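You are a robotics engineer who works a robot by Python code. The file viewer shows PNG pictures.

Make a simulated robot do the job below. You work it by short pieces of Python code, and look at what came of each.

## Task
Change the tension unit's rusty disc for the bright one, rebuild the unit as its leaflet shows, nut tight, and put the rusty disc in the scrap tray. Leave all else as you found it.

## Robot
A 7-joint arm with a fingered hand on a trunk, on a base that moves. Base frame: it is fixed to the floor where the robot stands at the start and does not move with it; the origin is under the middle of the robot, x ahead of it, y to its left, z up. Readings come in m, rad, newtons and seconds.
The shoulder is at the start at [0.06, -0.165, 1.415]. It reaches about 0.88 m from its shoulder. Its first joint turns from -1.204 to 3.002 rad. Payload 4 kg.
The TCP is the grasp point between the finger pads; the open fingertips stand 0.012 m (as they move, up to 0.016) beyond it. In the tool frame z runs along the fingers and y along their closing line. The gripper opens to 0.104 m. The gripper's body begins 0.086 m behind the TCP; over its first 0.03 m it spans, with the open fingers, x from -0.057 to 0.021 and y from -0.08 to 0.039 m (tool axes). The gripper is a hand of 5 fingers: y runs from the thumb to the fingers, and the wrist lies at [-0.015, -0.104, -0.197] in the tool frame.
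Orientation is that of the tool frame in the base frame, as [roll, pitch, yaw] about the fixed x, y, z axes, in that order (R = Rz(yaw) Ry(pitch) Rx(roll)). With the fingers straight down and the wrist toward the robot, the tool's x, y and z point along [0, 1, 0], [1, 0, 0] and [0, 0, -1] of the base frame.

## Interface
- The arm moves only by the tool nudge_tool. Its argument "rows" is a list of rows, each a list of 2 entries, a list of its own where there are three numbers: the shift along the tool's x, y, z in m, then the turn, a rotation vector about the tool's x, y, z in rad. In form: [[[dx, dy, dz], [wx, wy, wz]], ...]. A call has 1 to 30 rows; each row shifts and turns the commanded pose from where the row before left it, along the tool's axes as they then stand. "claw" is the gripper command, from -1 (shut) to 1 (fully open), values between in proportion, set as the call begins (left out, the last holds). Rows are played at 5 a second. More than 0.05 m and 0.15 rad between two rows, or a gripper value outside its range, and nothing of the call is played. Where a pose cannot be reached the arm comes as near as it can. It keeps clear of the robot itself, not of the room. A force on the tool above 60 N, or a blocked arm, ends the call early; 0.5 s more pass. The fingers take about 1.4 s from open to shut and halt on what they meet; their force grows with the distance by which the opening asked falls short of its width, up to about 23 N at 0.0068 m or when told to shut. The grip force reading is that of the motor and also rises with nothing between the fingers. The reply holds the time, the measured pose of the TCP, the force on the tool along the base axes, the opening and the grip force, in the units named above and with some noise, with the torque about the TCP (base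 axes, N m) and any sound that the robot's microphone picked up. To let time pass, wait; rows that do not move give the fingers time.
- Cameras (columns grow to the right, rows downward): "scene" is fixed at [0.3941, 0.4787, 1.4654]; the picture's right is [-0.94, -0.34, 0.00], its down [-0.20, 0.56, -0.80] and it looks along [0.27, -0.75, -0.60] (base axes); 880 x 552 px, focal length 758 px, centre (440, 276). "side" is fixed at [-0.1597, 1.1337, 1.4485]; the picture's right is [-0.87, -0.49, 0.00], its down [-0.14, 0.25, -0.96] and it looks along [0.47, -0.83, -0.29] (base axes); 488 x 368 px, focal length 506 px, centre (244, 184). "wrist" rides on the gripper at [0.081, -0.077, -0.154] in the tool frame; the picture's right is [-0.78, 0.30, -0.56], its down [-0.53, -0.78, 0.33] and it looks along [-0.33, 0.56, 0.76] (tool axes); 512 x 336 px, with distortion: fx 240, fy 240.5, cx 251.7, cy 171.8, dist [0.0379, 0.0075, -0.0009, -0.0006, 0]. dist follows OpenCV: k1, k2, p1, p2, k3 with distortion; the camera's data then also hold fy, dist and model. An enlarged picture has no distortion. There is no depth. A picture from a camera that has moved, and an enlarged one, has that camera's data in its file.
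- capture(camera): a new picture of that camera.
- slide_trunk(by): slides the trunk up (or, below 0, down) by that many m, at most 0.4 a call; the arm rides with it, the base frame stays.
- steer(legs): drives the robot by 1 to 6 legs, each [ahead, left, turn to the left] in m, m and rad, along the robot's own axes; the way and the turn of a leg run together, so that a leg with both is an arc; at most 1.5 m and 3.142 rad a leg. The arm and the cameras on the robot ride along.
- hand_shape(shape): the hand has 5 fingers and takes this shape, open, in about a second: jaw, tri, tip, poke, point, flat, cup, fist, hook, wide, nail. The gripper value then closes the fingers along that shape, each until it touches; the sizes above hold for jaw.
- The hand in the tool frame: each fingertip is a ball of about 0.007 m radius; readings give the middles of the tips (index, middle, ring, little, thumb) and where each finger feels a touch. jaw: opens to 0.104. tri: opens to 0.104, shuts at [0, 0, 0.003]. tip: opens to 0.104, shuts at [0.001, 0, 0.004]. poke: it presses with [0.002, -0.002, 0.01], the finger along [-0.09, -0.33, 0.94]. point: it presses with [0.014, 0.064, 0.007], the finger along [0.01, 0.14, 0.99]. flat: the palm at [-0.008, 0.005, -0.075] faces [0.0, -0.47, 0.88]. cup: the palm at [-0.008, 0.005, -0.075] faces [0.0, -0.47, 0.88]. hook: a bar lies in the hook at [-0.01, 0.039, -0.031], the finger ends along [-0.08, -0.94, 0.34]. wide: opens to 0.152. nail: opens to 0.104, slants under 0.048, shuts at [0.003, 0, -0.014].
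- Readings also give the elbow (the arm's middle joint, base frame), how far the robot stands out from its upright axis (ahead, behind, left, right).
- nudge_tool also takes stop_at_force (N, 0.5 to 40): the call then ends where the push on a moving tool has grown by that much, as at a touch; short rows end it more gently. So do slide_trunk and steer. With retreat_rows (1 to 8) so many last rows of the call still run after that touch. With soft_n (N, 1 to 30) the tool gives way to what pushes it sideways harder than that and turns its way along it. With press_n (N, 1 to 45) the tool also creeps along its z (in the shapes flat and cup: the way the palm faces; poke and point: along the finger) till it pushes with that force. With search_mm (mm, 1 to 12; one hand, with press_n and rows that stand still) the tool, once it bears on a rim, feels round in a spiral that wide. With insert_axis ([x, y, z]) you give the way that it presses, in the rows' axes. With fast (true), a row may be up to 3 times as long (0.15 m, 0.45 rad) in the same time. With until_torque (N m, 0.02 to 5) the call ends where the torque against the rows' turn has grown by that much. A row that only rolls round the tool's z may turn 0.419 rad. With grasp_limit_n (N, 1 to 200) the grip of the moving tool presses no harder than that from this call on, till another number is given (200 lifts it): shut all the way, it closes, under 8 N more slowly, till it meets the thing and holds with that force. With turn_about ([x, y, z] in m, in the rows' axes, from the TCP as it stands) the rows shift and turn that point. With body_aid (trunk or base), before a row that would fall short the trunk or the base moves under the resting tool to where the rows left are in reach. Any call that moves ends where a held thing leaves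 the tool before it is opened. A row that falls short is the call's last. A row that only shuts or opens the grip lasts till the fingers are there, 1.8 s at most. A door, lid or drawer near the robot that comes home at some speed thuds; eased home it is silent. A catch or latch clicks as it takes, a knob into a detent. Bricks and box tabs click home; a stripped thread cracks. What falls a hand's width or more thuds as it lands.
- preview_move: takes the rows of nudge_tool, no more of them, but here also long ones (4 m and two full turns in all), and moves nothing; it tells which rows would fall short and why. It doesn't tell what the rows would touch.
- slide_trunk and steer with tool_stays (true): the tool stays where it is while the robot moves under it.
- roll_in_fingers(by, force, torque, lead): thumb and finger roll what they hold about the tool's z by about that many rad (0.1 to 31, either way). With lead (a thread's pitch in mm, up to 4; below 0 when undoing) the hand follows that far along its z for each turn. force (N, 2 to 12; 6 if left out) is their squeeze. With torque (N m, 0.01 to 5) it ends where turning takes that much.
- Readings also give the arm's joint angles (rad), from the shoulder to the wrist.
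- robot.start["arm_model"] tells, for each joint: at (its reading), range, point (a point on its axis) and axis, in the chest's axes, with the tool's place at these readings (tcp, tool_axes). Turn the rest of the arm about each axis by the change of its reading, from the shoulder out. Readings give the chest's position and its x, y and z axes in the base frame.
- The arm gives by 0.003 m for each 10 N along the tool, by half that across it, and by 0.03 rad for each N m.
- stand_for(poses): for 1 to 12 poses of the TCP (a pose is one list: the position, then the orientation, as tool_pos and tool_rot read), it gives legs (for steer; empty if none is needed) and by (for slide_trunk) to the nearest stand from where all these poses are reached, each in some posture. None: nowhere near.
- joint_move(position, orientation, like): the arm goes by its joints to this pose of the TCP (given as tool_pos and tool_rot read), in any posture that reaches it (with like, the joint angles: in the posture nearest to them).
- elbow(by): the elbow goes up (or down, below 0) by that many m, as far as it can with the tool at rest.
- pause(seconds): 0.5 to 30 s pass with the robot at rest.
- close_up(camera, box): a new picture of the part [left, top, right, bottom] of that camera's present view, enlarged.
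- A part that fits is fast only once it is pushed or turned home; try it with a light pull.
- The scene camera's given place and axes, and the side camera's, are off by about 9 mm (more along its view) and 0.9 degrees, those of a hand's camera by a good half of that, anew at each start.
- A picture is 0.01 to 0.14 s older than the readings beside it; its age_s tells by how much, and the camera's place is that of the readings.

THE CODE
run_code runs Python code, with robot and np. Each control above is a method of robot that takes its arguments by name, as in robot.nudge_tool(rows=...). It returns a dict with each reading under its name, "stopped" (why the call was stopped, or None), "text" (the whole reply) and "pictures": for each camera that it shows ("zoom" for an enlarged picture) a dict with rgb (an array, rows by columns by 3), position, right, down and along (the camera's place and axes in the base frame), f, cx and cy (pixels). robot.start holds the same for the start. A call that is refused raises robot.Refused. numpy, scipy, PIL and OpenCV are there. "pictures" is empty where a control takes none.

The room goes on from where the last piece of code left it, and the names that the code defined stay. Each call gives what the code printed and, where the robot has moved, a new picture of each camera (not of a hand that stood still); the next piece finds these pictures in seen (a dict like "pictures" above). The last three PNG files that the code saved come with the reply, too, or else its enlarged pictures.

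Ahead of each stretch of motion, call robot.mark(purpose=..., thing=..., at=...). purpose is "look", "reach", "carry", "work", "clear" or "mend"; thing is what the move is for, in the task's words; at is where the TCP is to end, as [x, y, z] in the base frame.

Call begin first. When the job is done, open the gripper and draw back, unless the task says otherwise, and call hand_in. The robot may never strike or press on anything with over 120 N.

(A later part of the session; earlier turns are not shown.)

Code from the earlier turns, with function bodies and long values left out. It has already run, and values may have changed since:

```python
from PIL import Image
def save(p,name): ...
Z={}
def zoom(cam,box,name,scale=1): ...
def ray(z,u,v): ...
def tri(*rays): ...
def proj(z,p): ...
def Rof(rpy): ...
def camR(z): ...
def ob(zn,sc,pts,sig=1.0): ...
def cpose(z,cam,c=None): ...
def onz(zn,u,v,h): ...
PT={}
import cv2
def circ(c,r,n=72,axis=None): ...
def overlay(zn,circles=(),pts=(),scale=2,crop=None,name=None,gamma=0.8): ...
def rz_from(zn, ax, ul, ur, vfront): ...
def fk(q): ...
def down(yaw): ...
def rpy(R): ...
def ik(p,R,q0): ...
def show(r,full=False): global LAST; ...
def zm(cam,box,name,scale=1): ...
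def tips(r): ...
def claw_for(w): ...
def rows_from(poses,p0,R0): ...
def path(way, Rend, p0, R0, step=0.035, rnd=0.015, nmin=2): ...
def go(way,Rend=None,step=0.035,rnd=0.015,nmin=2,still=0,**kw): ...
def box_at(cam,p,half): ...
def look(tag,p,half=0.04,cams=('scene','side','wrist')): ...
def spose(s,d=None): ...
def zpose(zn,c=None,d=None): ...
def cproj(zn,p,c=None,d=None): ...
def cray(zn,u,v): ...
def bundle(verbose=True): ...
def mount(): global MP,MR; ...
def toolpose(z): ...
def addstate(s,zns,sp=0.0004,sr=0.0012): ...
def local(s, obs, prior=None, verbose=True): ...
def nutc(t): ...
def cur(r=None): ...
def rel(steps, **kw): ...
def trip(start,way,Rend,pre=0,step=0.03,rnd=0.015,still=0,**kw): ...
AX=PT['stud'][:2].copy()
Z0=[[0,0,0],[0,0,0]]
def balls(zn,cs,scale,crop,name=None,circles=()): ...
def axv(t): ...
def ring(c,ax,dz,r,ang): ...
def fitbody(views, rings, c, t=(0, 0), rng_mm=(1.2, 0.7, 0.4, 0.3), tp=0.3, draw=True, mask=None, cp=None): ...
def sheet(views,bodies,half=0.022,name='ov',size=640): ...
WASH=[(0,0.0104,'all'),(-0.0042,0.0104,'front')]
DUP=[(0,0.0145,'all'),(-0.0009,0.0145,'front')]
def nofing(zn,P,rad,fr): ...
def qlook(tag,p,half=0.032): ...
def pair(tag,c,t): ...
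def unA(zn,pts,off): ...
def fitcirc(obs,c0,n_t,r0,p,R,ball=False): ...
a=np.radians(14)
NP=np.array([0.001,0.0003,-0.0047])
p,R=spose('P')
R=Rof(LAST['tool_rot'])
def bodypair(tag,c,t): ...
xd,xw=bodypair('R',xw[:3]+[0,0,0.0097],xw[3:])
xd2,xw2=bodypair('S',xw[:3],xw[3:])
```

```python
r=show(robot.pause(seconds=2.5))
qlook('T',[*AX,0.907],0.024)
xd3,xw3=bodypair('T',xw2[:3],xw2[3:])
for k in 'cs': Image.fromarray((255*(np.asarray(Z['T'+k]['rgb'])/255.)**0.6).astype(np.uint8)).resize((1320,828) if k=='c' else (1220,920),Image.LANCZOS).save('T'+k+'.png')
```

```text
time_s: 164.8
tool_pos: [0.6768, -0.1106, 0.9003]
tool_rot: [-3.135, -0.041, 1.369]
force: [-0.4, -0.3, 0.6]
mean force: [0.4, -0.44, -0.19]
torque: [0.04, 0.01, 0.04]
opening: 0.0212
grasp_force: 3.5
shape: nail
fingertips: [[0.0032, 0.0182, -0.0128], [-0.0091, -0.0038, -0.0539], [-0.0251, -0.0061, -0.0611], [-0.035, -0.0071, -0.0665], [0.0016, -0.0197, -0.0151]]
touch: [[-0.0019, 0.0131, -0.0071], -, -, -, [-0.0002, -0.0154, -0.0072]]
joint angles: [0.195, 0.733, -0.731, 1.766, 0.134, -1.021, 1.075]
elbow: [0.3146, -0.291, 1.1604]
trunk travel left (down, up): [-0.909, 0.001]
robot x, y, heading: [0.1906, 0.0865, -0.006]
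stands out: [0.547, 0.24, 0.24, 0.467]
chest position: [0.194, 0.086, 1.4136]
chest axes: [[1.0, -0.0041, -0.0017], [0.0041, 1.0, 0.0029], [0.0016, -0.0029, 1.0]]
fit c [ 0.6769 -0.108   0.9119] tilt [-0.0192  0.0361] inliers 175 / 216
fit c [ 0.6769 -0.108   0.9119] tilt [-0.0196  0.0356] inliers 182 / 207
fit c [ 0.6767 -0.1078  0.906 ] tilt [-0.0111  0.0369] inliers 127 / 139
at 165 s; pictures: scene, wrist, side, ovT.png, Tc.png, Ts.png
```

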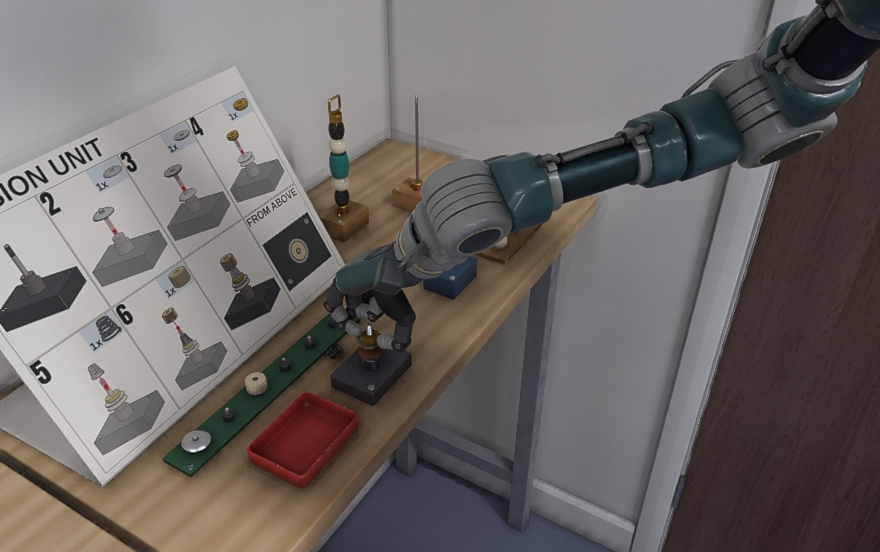

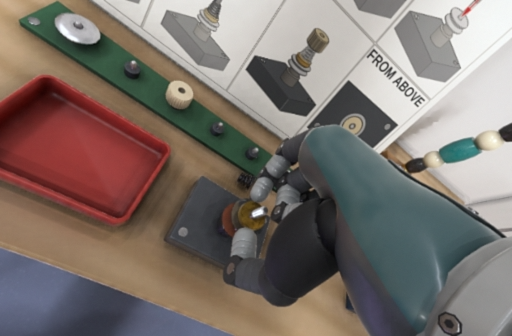

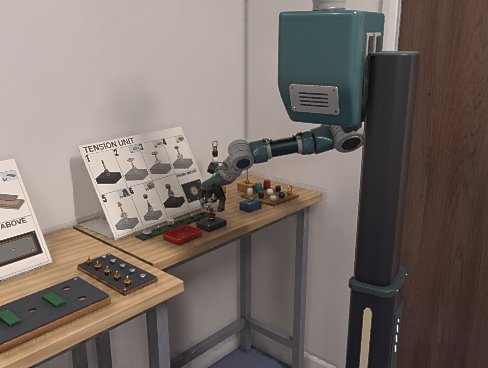

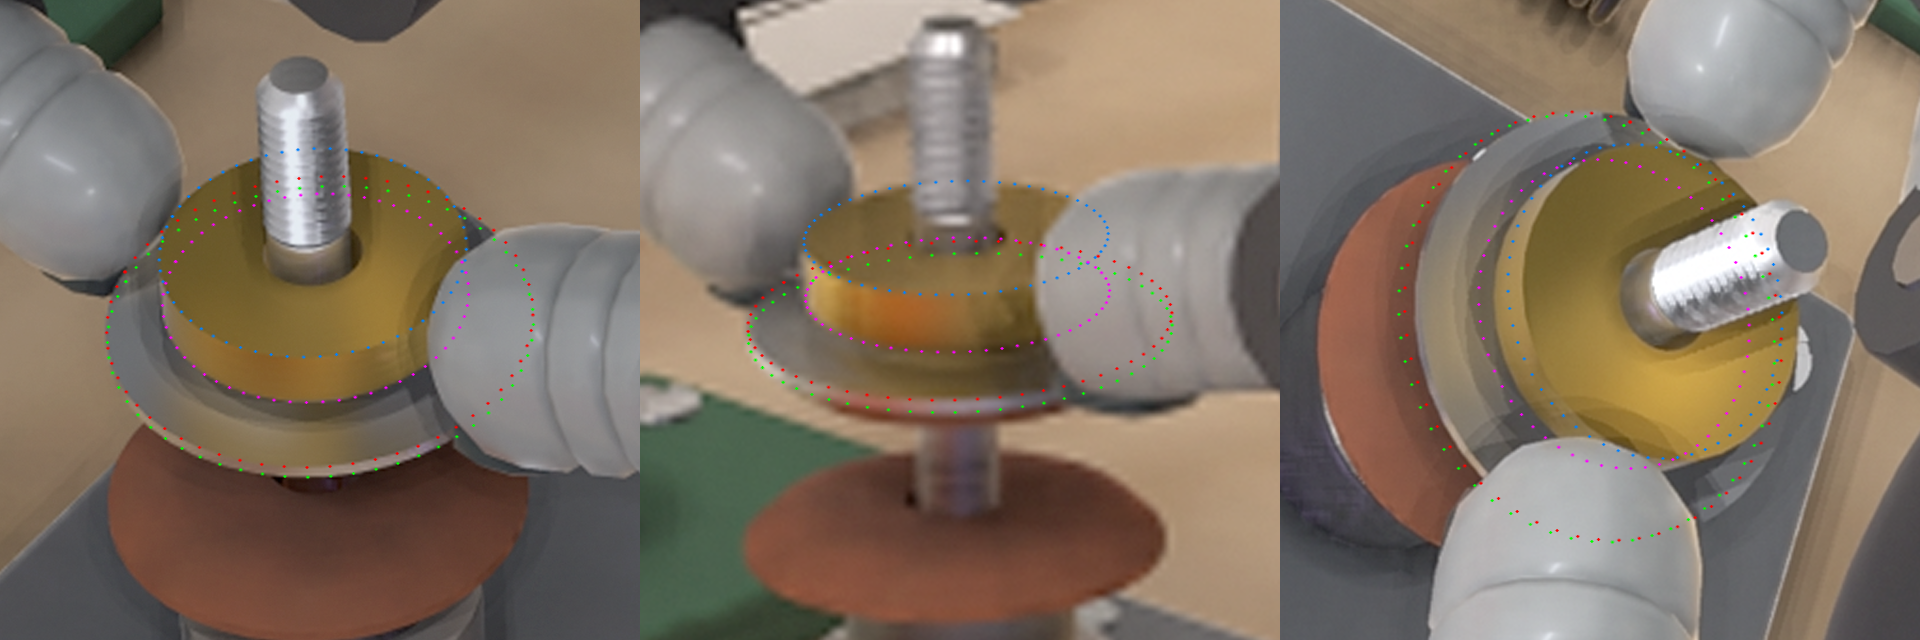

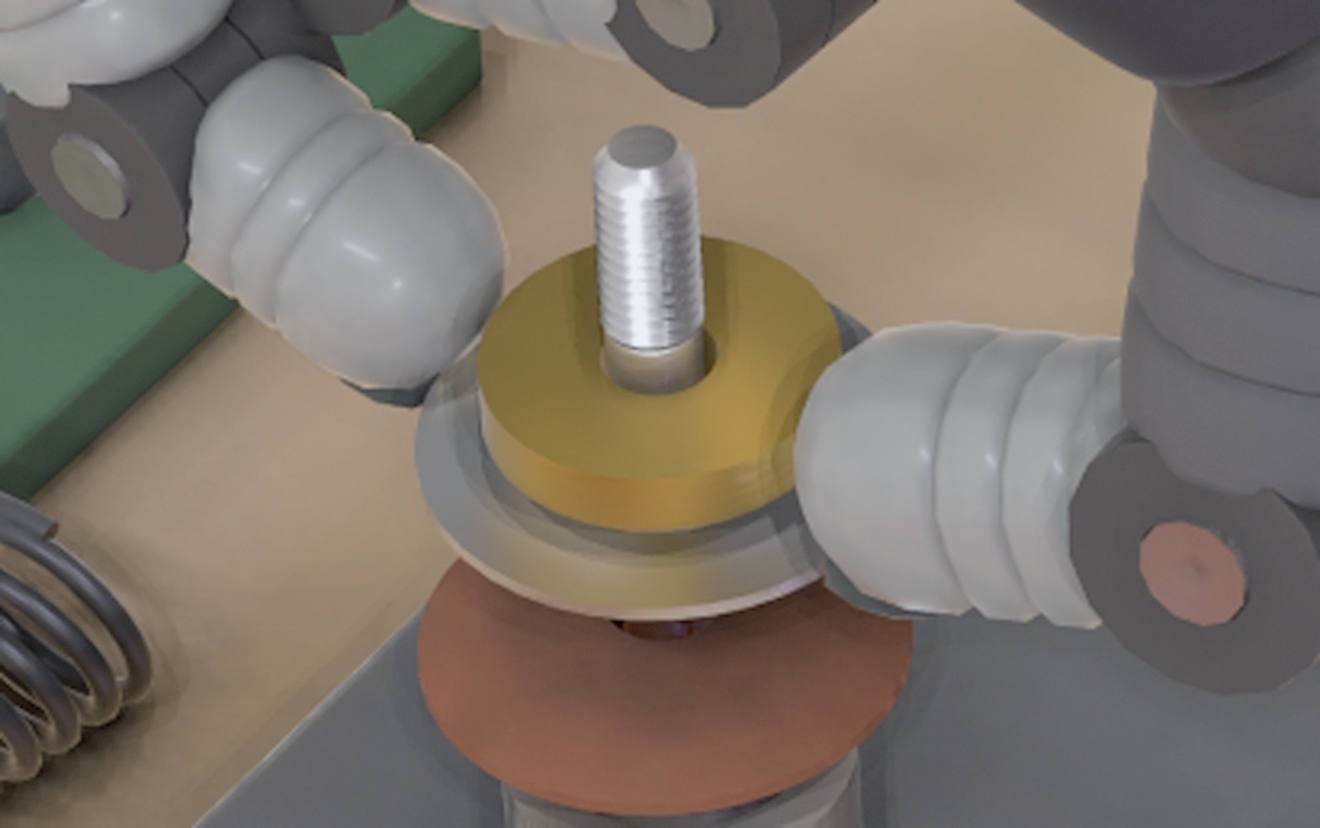

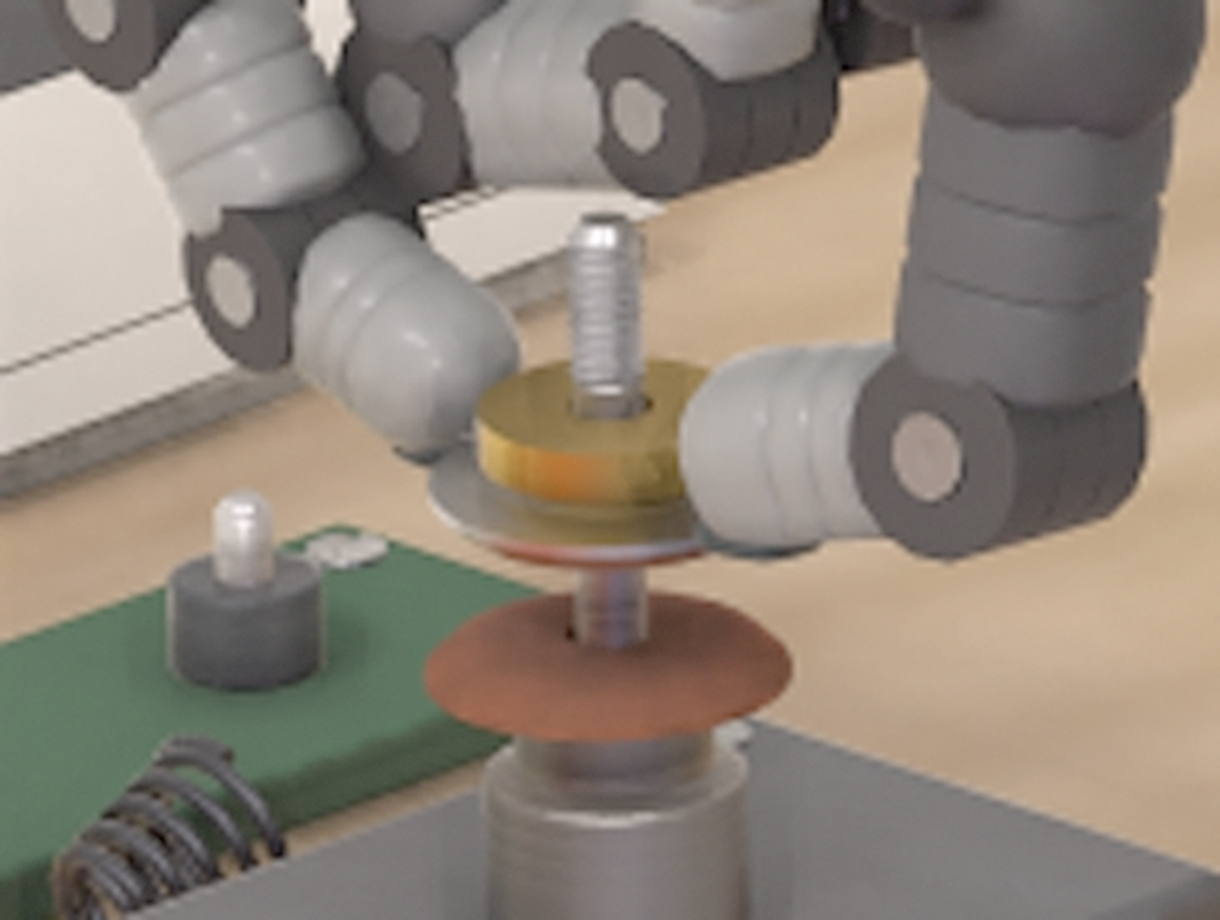

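```python
def poly(way,vmax=0.02,rnd=0.012,slow0=0.0,slow1=0.0,vslow=0.007,acc=0.004):
    # displacement polyline from the origin -> row steps; slow over the first slow0 and the last slow1 metres
    pp=path(way,np.eye(3),np.zeros(3),np.eye(3),step=0.0005,rnd=rnd); P=np.array([np.zeros(3)]+[a for a,b in pp]); s=np.r_[0,np.cumsum(np.linalg.norm(np.diff(P,axis=0),axis=1))]
    S=s[-1]; g=np.linspace(0,S,2000)
    v=np.minimum.reduce([np.full_like(g,vmax),np.sqrt(2*acc*g)+0.0008,np.sqrt(2*acc*(S-g))+0.0005,np.sqrt(vslow**2+2*acc*np.maximum(g-slow0,0)) if slow0 else g*0+1,np.sqrt(vslow**2+2*acc*np.maximum(S-slow1-g,0)) if slow1 else g*0+1])
    tt=np.r_[0,np.cumsum(np.diff(g)/((v[1:]+v[:-1])/2))]; n=int(np.ceil(tt[-1])); si=np.interp(np.arange(1,n+1)/n*tt[-1],tt,g)
    Q=np.stack([np.interp(si,s,P[:,k]) for k in range(3)],1); return np.diff(np.vstack([np.zeros(3),Q]),axis=0)
d0=xd3[:3]; d1=np.array([*PT['p4'][:2],0.8792]); D=d1-d0
steps=poly([[0,0,0.044],[D[0],D[1],0.01],D],vmax=0.02,rnd=[0.014,0.02],slow0=0.027,slow1=0.005,vslow=0.006); print(len(steps))
robot.mark(purpose='carry',thing="tension unit's upper disc with the washer",at=(np.array(LAST['tool_pos'])+D).tolist())
r=rel(steps)
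qlook('U',[*PT['p4'][:2],0.878],0.03)
xd,xw=bodypair('U',d1+[0,0,0.006],xw3[3:])
```

```text
16
time_s: 168.5
tool_pos: [0.7747, -0.0833, 0.8709]
tool_rot: [-3.134, -0.04, 1.37]
force: [-0.4, -0.3, 0.0]
torque: [0.02, 0.0, 0.01]
opening: 0.0208
grasp_force: 3.2
shape: nail
fingertips: [[0.0032, 0.0182, -0.0128], [-0.0091, -0.0038, -0.0539], [-0.0251, -0.0061, -0.0611], [-0.035, -0.0071, -0.0665], [0.0033, -0.0205, -0.0148]]
touch: [[-0.0015, 0.0138, -0.0071], -, -, -, [-0.0009, -0.0143, -0.0073]]
joint angles: [0.433, 0.506, -0.778, 1.356, 0.178, -0.923, 0.944]
elbow: [0.3918, -0.2286, 1.1441]
joints allow a turn about the tool's z of: [1.745, -0.698]
trunk travel left (down, up): [-0.909, 0.001]
robot x, y, heading: [0.1906, 0.0865, -0.006]
stands out: [0.645, 0.24, 0.24, 0.401]
chest position: [0.1947, 0.0873, 1.4135]
chest axes: [[1.0, -0.0041, -0.0022], [0.0041, 1.0, 0.0025], [0.0022, -0.0025, 1.0]]
stopped: None
fit c [ 0.7744 -0.0812  0.8844] tilt [0.0033 0.0568] inliers 193 / 221
fit c [ 0.7744 -0.0812  0.8843] tilt [0.0008 0.0553] inliers 199 / 219
fit c [ 0.7743 -0.0814  0.8783] tilt [0.0112 0.0453] inliers 136 / 157
at 169 s; pictures: scene, wrist, side, ovU.png
```

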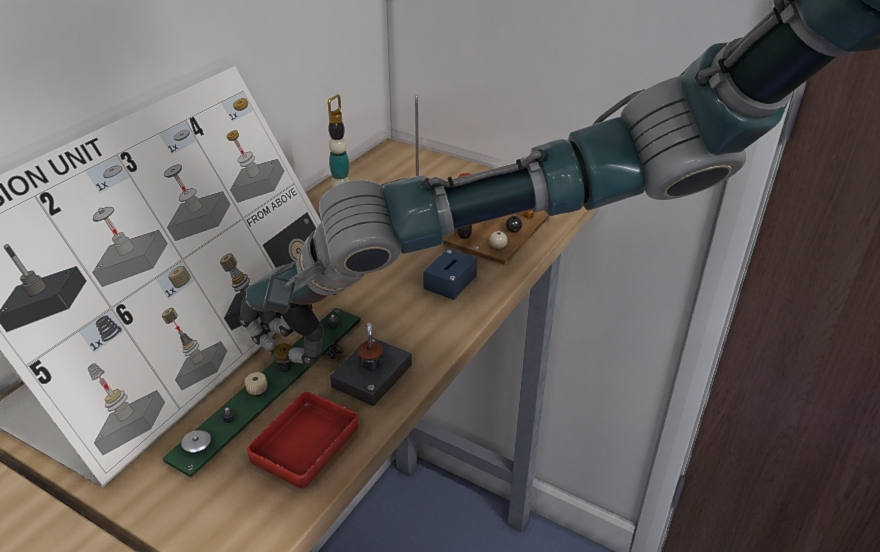

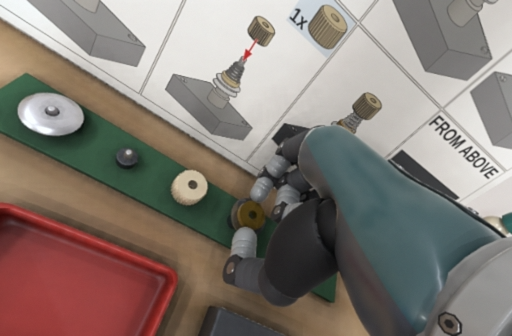

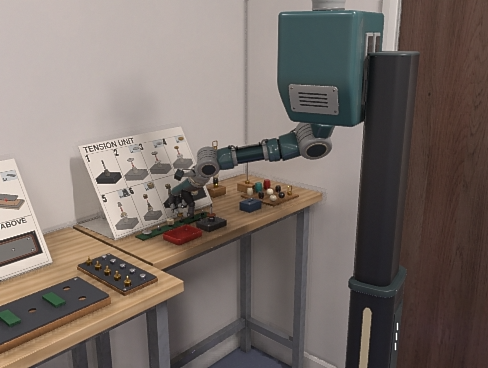

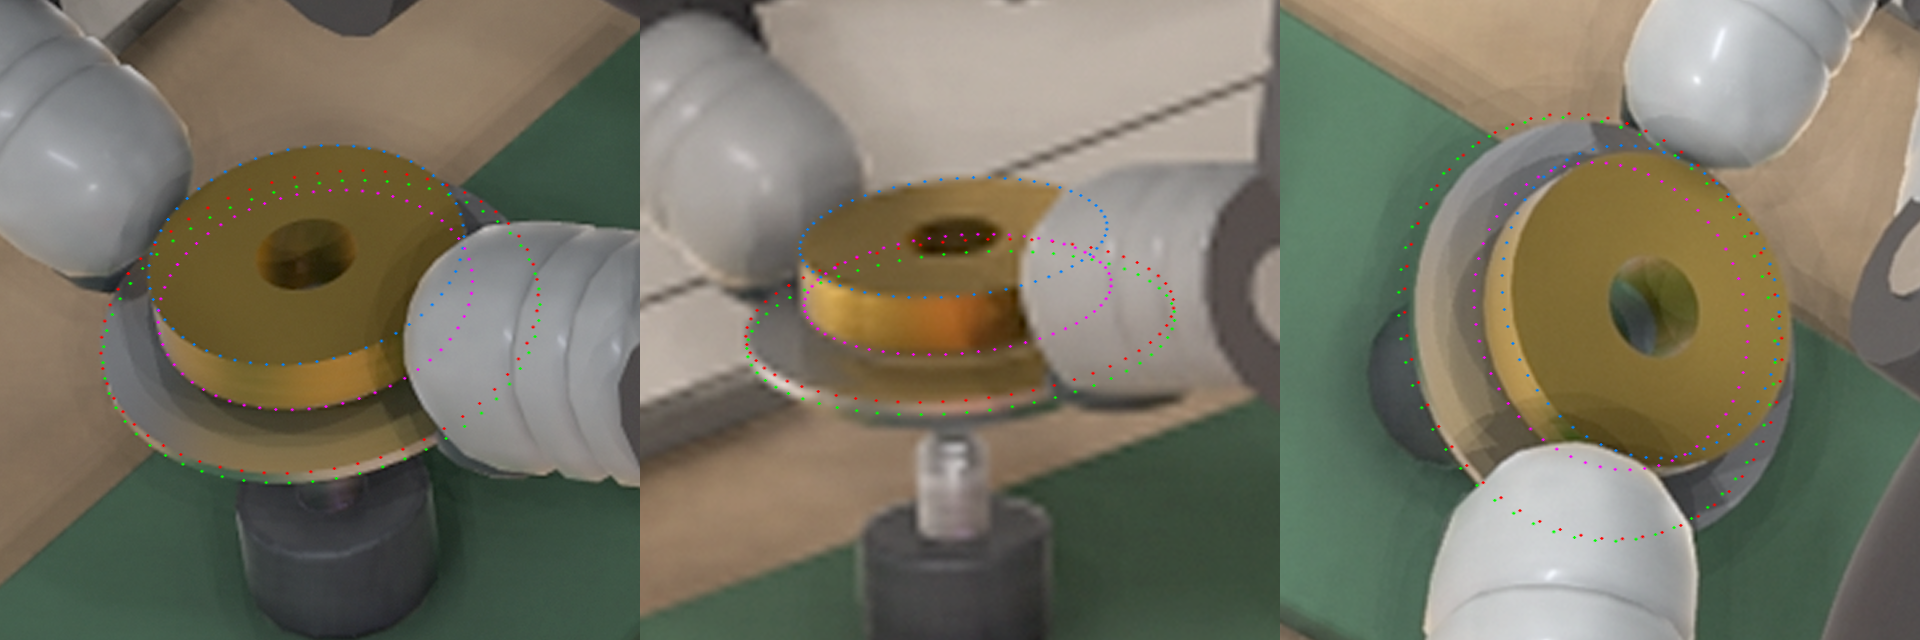

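```python
print(PT['p4'])
c=PT['p4'][:2]-(xd[:2]+xw[:2])/2
robot.mark(purpose='carry',thing="tension unit's upper disc with the washer",at=[0.7752,-0.0828,0.8598])
r=rel([[c[0],c[1],-0.002],[0,0,-0.003],[0,0,-0.0025],[0,0,-0.002],[0,0,-0.0012],[0,0,-0.0005]],stop_at_force=3)
qlook('V',[*PT['p4'][:2],0.872],0.03)
xd,xw=bodypair('V',[*PT['p4'][:2],0.8733],(0,0.03))
```

```text
[ 0.7751 -0.0809  0.8701]
time_s: 169.9
tool_pos: [0.7765, -0.0835, 0.8611]
tool_rot: [-3.134, -0.04, 1.37]
force: [-2.3, 0.6, 1.3]
torque: [0.02, -0.02, -0.02]
opening: 0.0208
grasp_force: 3.6
shape: nail
fingertips: [[0.0032, 0.0182, -0.0128], [-0.0091, -0.0038, -0.0539], [-0.0251, -0.0061, -0.0611], [-0.035, -0.0071, -0.0665], [0.0033, -0.0205, -0.0148]]
touch: [[-0.002, 0.0126, -0.0075], -, -, -, [-0.001, -0.0148, -0.0065]]
joint angles: [0.436, 0.487, -0.782, 1.309, 0.169, -0.892, 0.942]
elbow: [0.393, -0.2239, 1.1406]
joints allow a turn about the tool's z of: [1.745, -0.698]
trunk travel left (down, up): [-0.909, 0.001]
robot x, y, heading: [0.1906, 0.0865, -0.006]
stands out: [0.647, 0.24, 0.24, 0.395]
chest position: [0.1932, 0.0861, 1.4136]
chest axes: [[1.0, -0.0041, -0.0019], [0.0041, 1.0, 0.0023], [0.0019, -0.0023, 1.0]]
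stopped: None
fit c [ 0.776  -0.0809  0.8739] tilt [-0.0079  0.0328] inliers 180 / 216
fit c [ 0.776  -0.0809  0.8739] tilt [-0.0089  0.0316] inliers 189 / 211
fit c [ 0.776  -0.0809  0.8678] tilt [-0.0054  0.0167] inliers 126 / 154
at 170 s; pictures: scene, wrist, side, ovV.png
```

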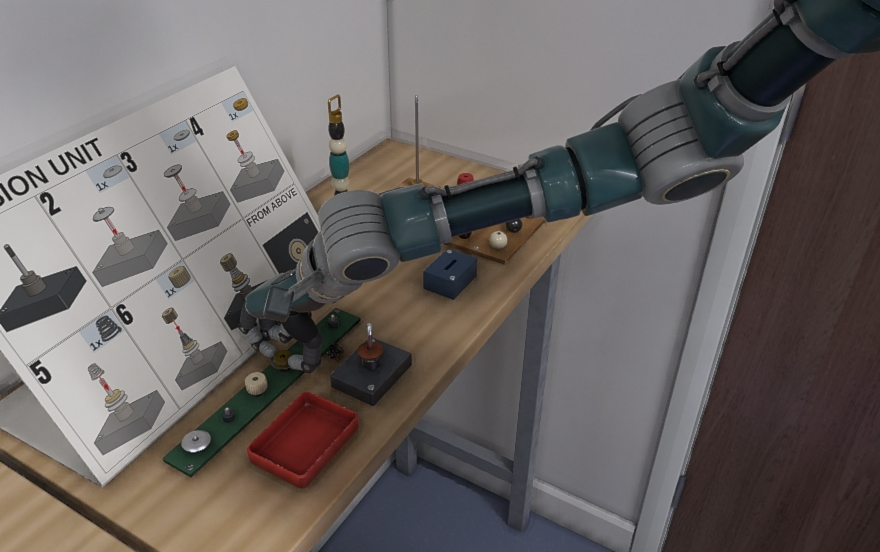

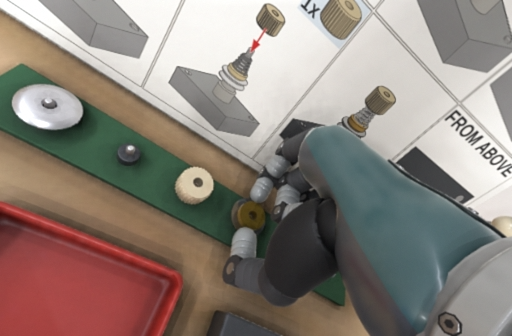

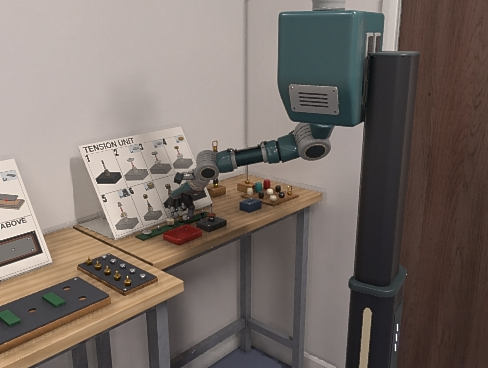

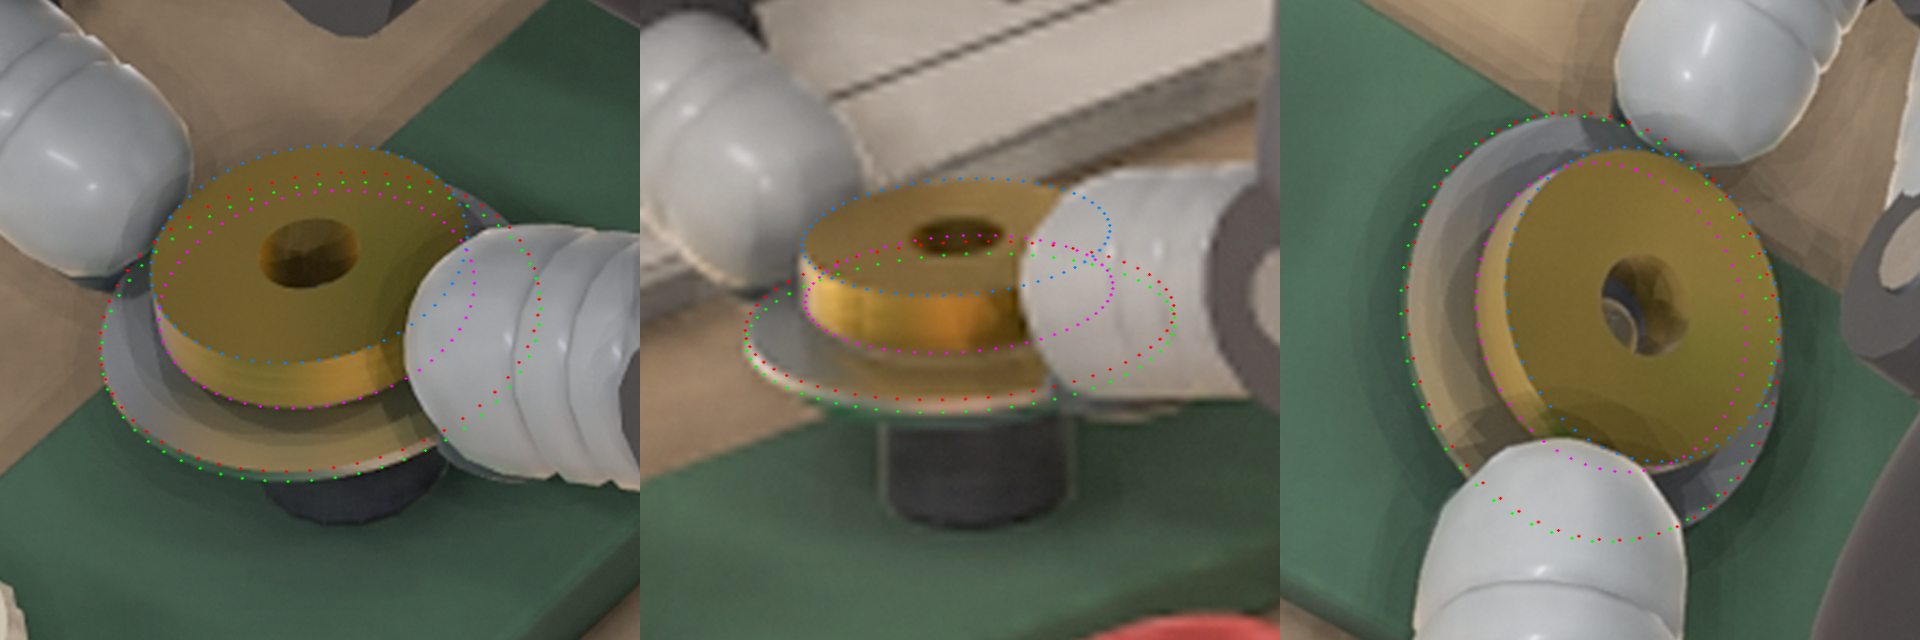

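```python
R=Rof(LAST['tool_rot'])
robot.mark(purpose='clear',thing="tension unit's upper disc with the washer",at=[0.7755,-0.083,0.8605])
r=robot.nudge_tool(rows=[[(R.T@[-0.0008,0.0002,-0.0004]).tolist(),[0,0,0]],Z0,Z0],claw=claw_for(0.037)); LAST=r; print(r['opening'],r['tool_pos'],r['force'])
p,_=cur(); print(p)
tgt=np.array([AX[0]+0.0003,AX[1]-0.0018,0.8822]); D=tgt-p
steps=poly([[0,0,0.066],[D[0],D[1],0.08],D],vmax=0.03,rnd=[0.03,0.012],slow0=0.008,slow1=0.012,vslow=0.009,acc=0.006); print(len(steps))
robot.mark(purpose='reach',thing="rusty disc",at=tgt.tolist())
r=rel(steps)
look('W',[*AX,0.898],0.032); addstate('W',['Ww'])
```

```text
0.0363 [0.7753, -0.0836, 0.8605] [-1.6, -0.4, 0.6]
[ 0.7755 -0.0835  0.8607]
13
time_s: 174.6
tool_pos: [0.6774, -0.1084, 0.8824]
tool_rot: [-3.134, -0.04, 1.37]
force: [0.3, -0.3, -0.7]
torque: [0.02, -0.02, 0.01]
opening: 0.0364
grasp_force: 0.0
shape: nail
fingertips: [[0.0021, 0.0255, -0.0141], [-0.0086, -0.0043, -0.0474], [-0.0243, -0.0068, -0.0557], [-0.037, -0.008, -0.0623], [0.0024, -0.0261, -0.0152]]
joint angles: [0.19, 0.709, -0.737, 1.714, 0.117, -0.983, 1.073]
elbow: [0.3146, -0.2848, 1.1547]
joints allow a turn about the tool's z of: [3.142, -0.873]
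trunk travel left (down, up): [-0.909, 0.001]
robot x, y, heading: [0.1907, 0.0865, -0.006]
stands out: [0.554, 0.24, 0.24, 0.461]
chest position: [0.1928, 0.0862, 1.4139]
chest axes: [[1.0, -0.0041, -0.0016], [0.0041, 1.0, 0.0027], [0.0016, -0.0027, 1.0]]
stopped: None
Wc {'f': 7343.6, 'cx': 1115.0, 'cy': -386.4} (552, 880, 3)
Ws {'f': 8088.6, 'cx': 766.4, 'cy': -268.0} (368, 488, 3)
Ww {'f': 904.8, 'cx': 238.1, 'cy': 9.0} (333, 512, 3)
at 175 s; pictures: scene, wrist, side, Wc.png, Ws.png, Ww.png
```

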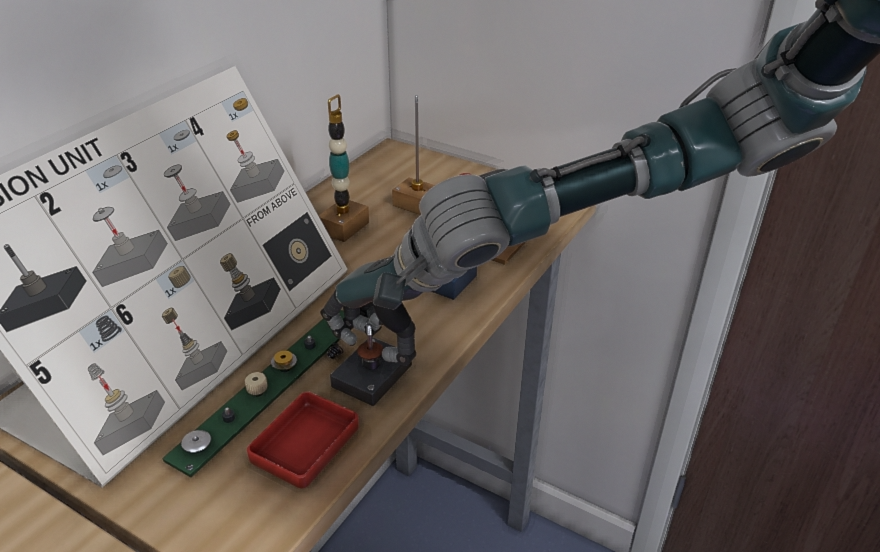

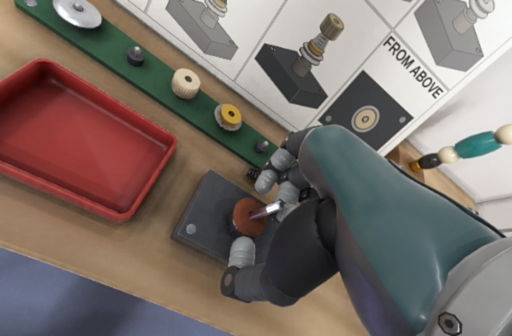

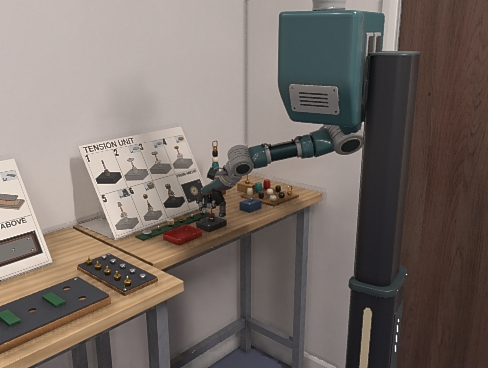

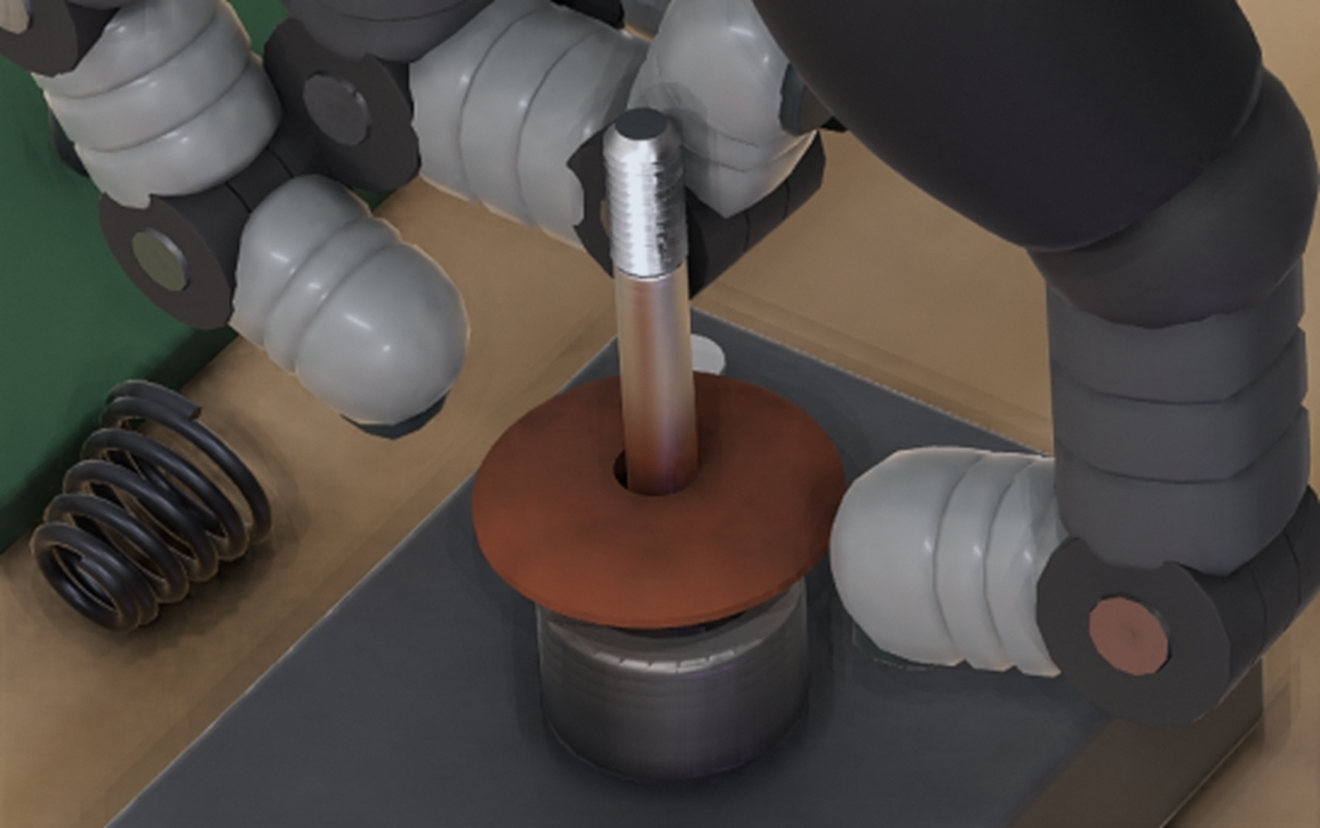

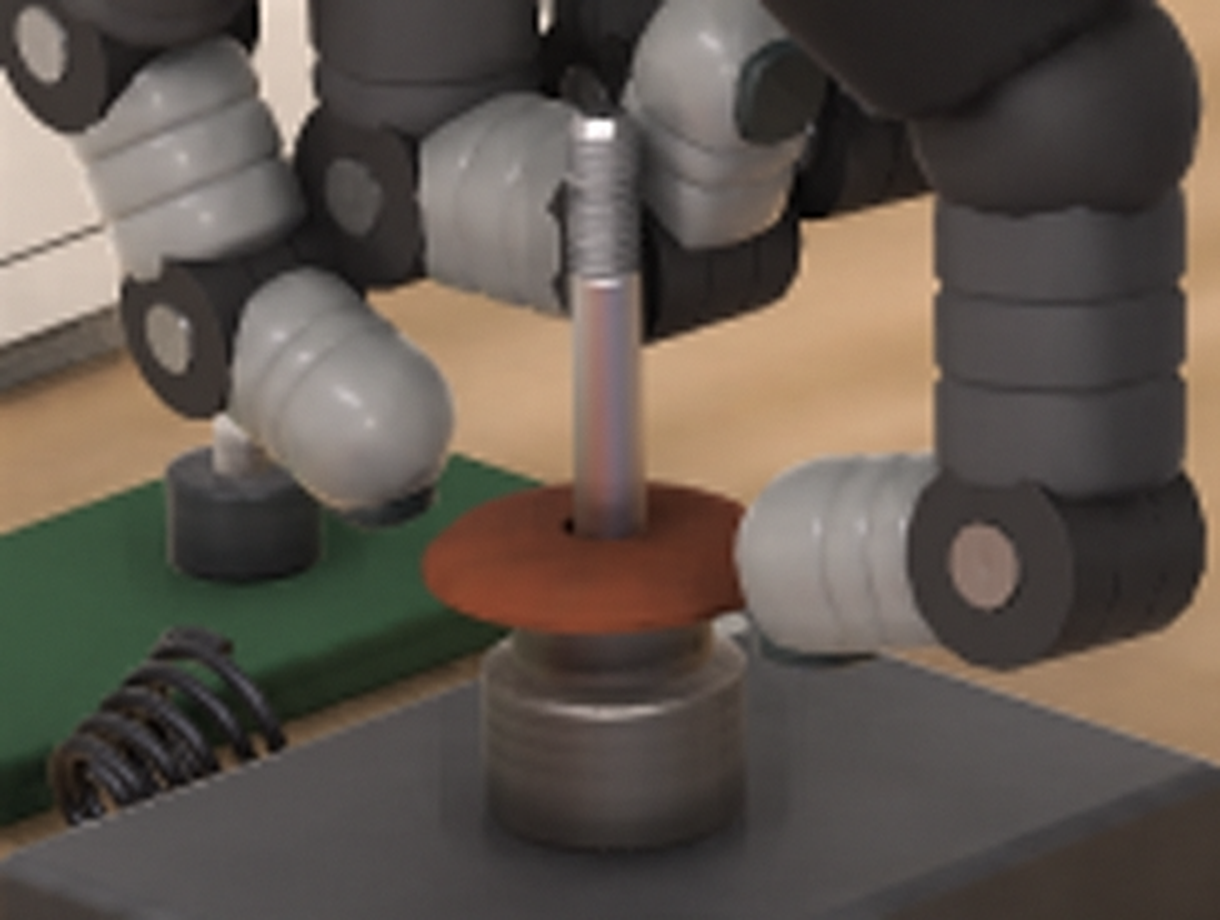

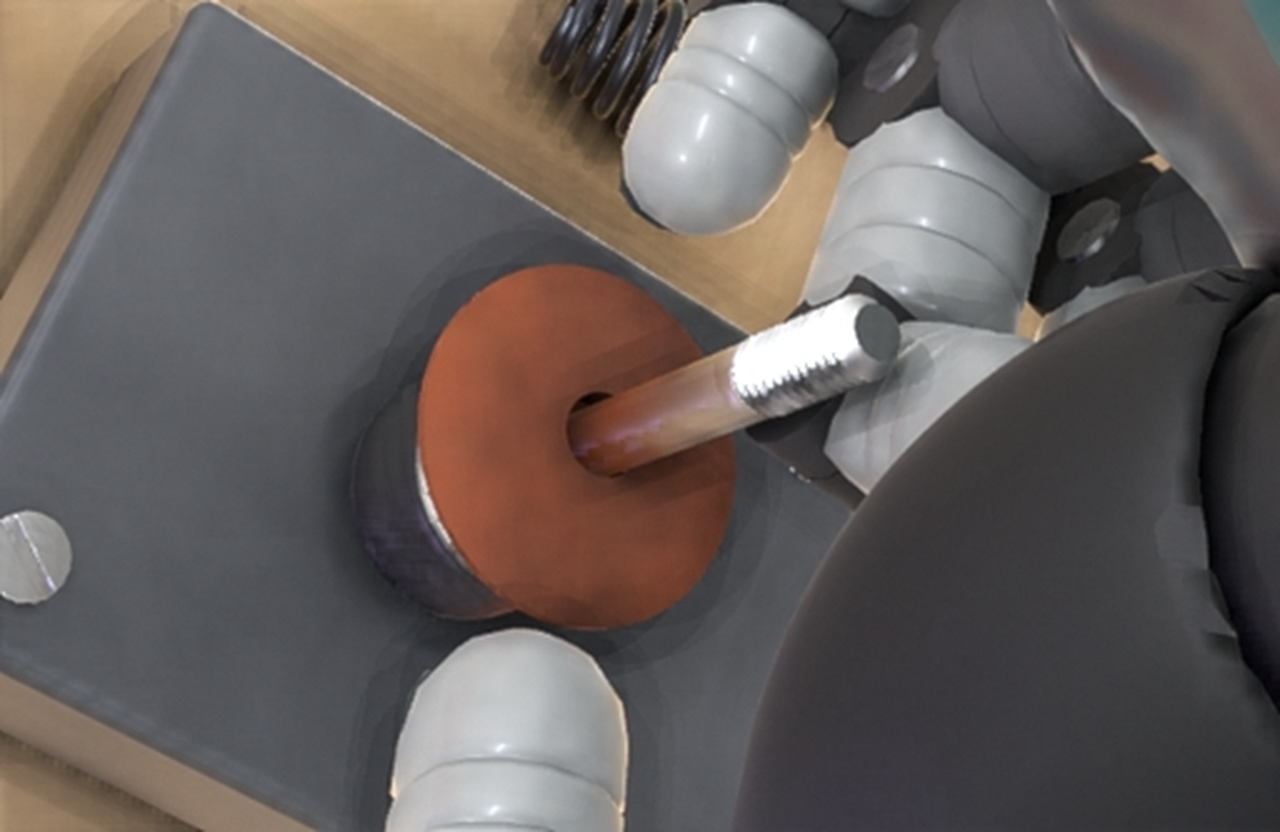

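```python
o=local('W',{'Ww':(2.5,dict(stud=(877,333),us=(27,557))),'Wc':(1.5,dict(ht=(1128,636),hi=(159,260))),'Ws':(2.5,dict(ht=(983,566),hi=(169,339),pip=(41,45)))} if False else {'Ww':(2.5,dict(stud=(877,333),us=(27,557))),'Wc':(1.5,dict(ht=(1128,636),hi=(159,260),pip=(8,10))),'Ws':(2.5,dict(ht=(983,566),hi=(169,339),pip=(41,45)))})
DOME=[(0,0.0145,'front'),(0.0009,0.0145,'all'),(0.0036,0.0035,'all')]
xr=fitbody(['Wc','Ws','Ww'],DOME[:2],[*AX,0.8889],mask=lambda zn,P,rad,fr:(fr>-0.2))
p,R=spose('W'); print('disc in tool',R.T@(xr[:3]-p))
a0=robot.start['pictures']['scene']['rgb'].astype(float).mean(2); a1=robot.capture(camera='scene')['pictures']['scene']['rgb'].astype(float).mean(2)
for nm,(l,t,r_,b) in dict(leaf1=(0,150,200,330),leaf2=(50,340,170,470),tray=(240,400,330,490)).items(): print(nm,cv2.phaseCorrelate(a0[t:b,l:r_],a1[t:b,l:r_]))
# leaflet plane from marks seen by two cameras
L1,e1=tri(cray('Is',562/2.5,132/2.5),cray('c2',438/1.5,166/1.5)); L2,e2=tri(cray('Is',957/2.5,220/2.5),cray('c2',707/1.5,75/1.5)); L3,e3=tri(cray('Is',70/2.5,545/2.5),cray('c2',484/1.5,266/1.5))
print(L1,e1,L2,e2,L3,e3)
```

```text
hand [ 0.6774 -0.1083  0.8827] off [-0.0008  0.0001 -0.0004  0.0001 -0.0003 -0.0001] res [-0.   0.4 -0.1 -0.2 -0.   0.   0.2 -0.1 -0.6  0.2  0.  -0.  -0.4  0.1
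  1.  -0.3]
hi [ 0.7205 -0.1101  0.9   ] tool [ 0.0075  0.0425 -0.0173]
ht [ 0.6319 -0.0918  0.903 ] tool [ 0.0079 -0.0481 -0.0195]
pip [ 0.7307 -0.1085  0.9235] tool [ 0.0121  0.0519 -0.0408]
fit c [ 0.6776 -0.108   0.8891] tilt [-0.0039  0.0066] inliers 196 / 252
disc in tool [ 0.0005  0.0001 -0.0063]
leaf1 ((0.00034249524190954617, -0.02787171006272615), 0.9795678022482134)
leaf2 ((-0.03463570850931319, 0.49365744247207033), 0.951910949329125)
tray ((-0.16003293626592807, -0.03866189510718954), 0.8042170576031588)
[ 0.8213 -0.0969  0.8928] [0.024261687825113957, 0.024261687825113815] [ 0.8121 -0.1794  0.8611] [0.00024545745867610033, 0.0002454574586762205] [ 0.831  -0.0815  0.8601] [0.00012030824702325248, 0.00012030824702340766]
at 175 s; pictures: none, as the robot has not moved
```

```python
R=Rof(LAST['tool_rot'])
robot.mark(purpose='reach',thing="rusty disc",at=[0.6774,-0.1095,0.882])
r=show(robot.nudge_tool(rows=[[(R.T@[0.0,-0.0012,-0.0007]).tolist(),[0,0,0]]]+[Z0]*5,claw=-1,grasp_limit_n=3.5))
def domefit(tag,c,t=(0,0),cams='cs'):
    V=[tag+k for k in 'csw']; U=[tag+k for k in cams]; m=lambda zn,P,rad,fr:(fr>-0.2)&nofing(zn,P,rad,fr)
    x=fitbody(U,DOME[:2],c,t,rng_mm=(2,1.2,0.7,0.4,0.3),mask=m); sheet(V,[(x,DOME)],name='ov'+tag); return x
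qlook('X',[*AX,0.895],0.028); xr=domefit('X',xr[:3])
```

```text
time_s: 176.2
tool_pos: [0.6765, -0.1096, 0.8826]
tool_rot: [-3.134, -0.04, 1.37]
force: [-1.0, -0.6, 0.5]
mean force: [-0.09, 0.2, 0.39]
torque: [-0.04, 0.01, -0.02]
opening: 0.0204
grasp_force: 3.8
shape: nail
fingertips: [[0.0032, 0.0172, -0.0137], [-0.0092, -0.0036, -0.053], [-0.0248, -0.0069, -0.0603], [-0.0368, -0.0074, -0.0649], [0.0022, -0.0194, -0.015]]
touch: [[0.0011, 0.0111, -0.0088], -, -, -, [0.004, -0.0142, -0.0087]]
joint angles: [0.188, 0.712, -0.737, 1.712, 0.117, -0.977, 1.073]
elbow: [0.3146, -0.2848, 1.1547]
joints allow a turn about the tool's z of: [3.142, -0.873]
trunk travel left (down, up): [-0.909, 0.001]
robot x, y, heading: [0.1906, 0.0865, -0.006]
stands out: [0.547, 0.24, 0.24, 0.461]
chest position: [0.1926, 0.0861, 1.4139]
chest axes: [[1.0, -0.0041, -0.0015], [0.0041, 1.0, 0.0027], [0.0015, -0.0027, 1.0]]
fit c [ 0.6762 -0.1066  0.8894] tilt [ 0.0346 -0.0088] inliers 91 / 126
at 176 s; pictures: scene, wrist, side, ovX.png
```

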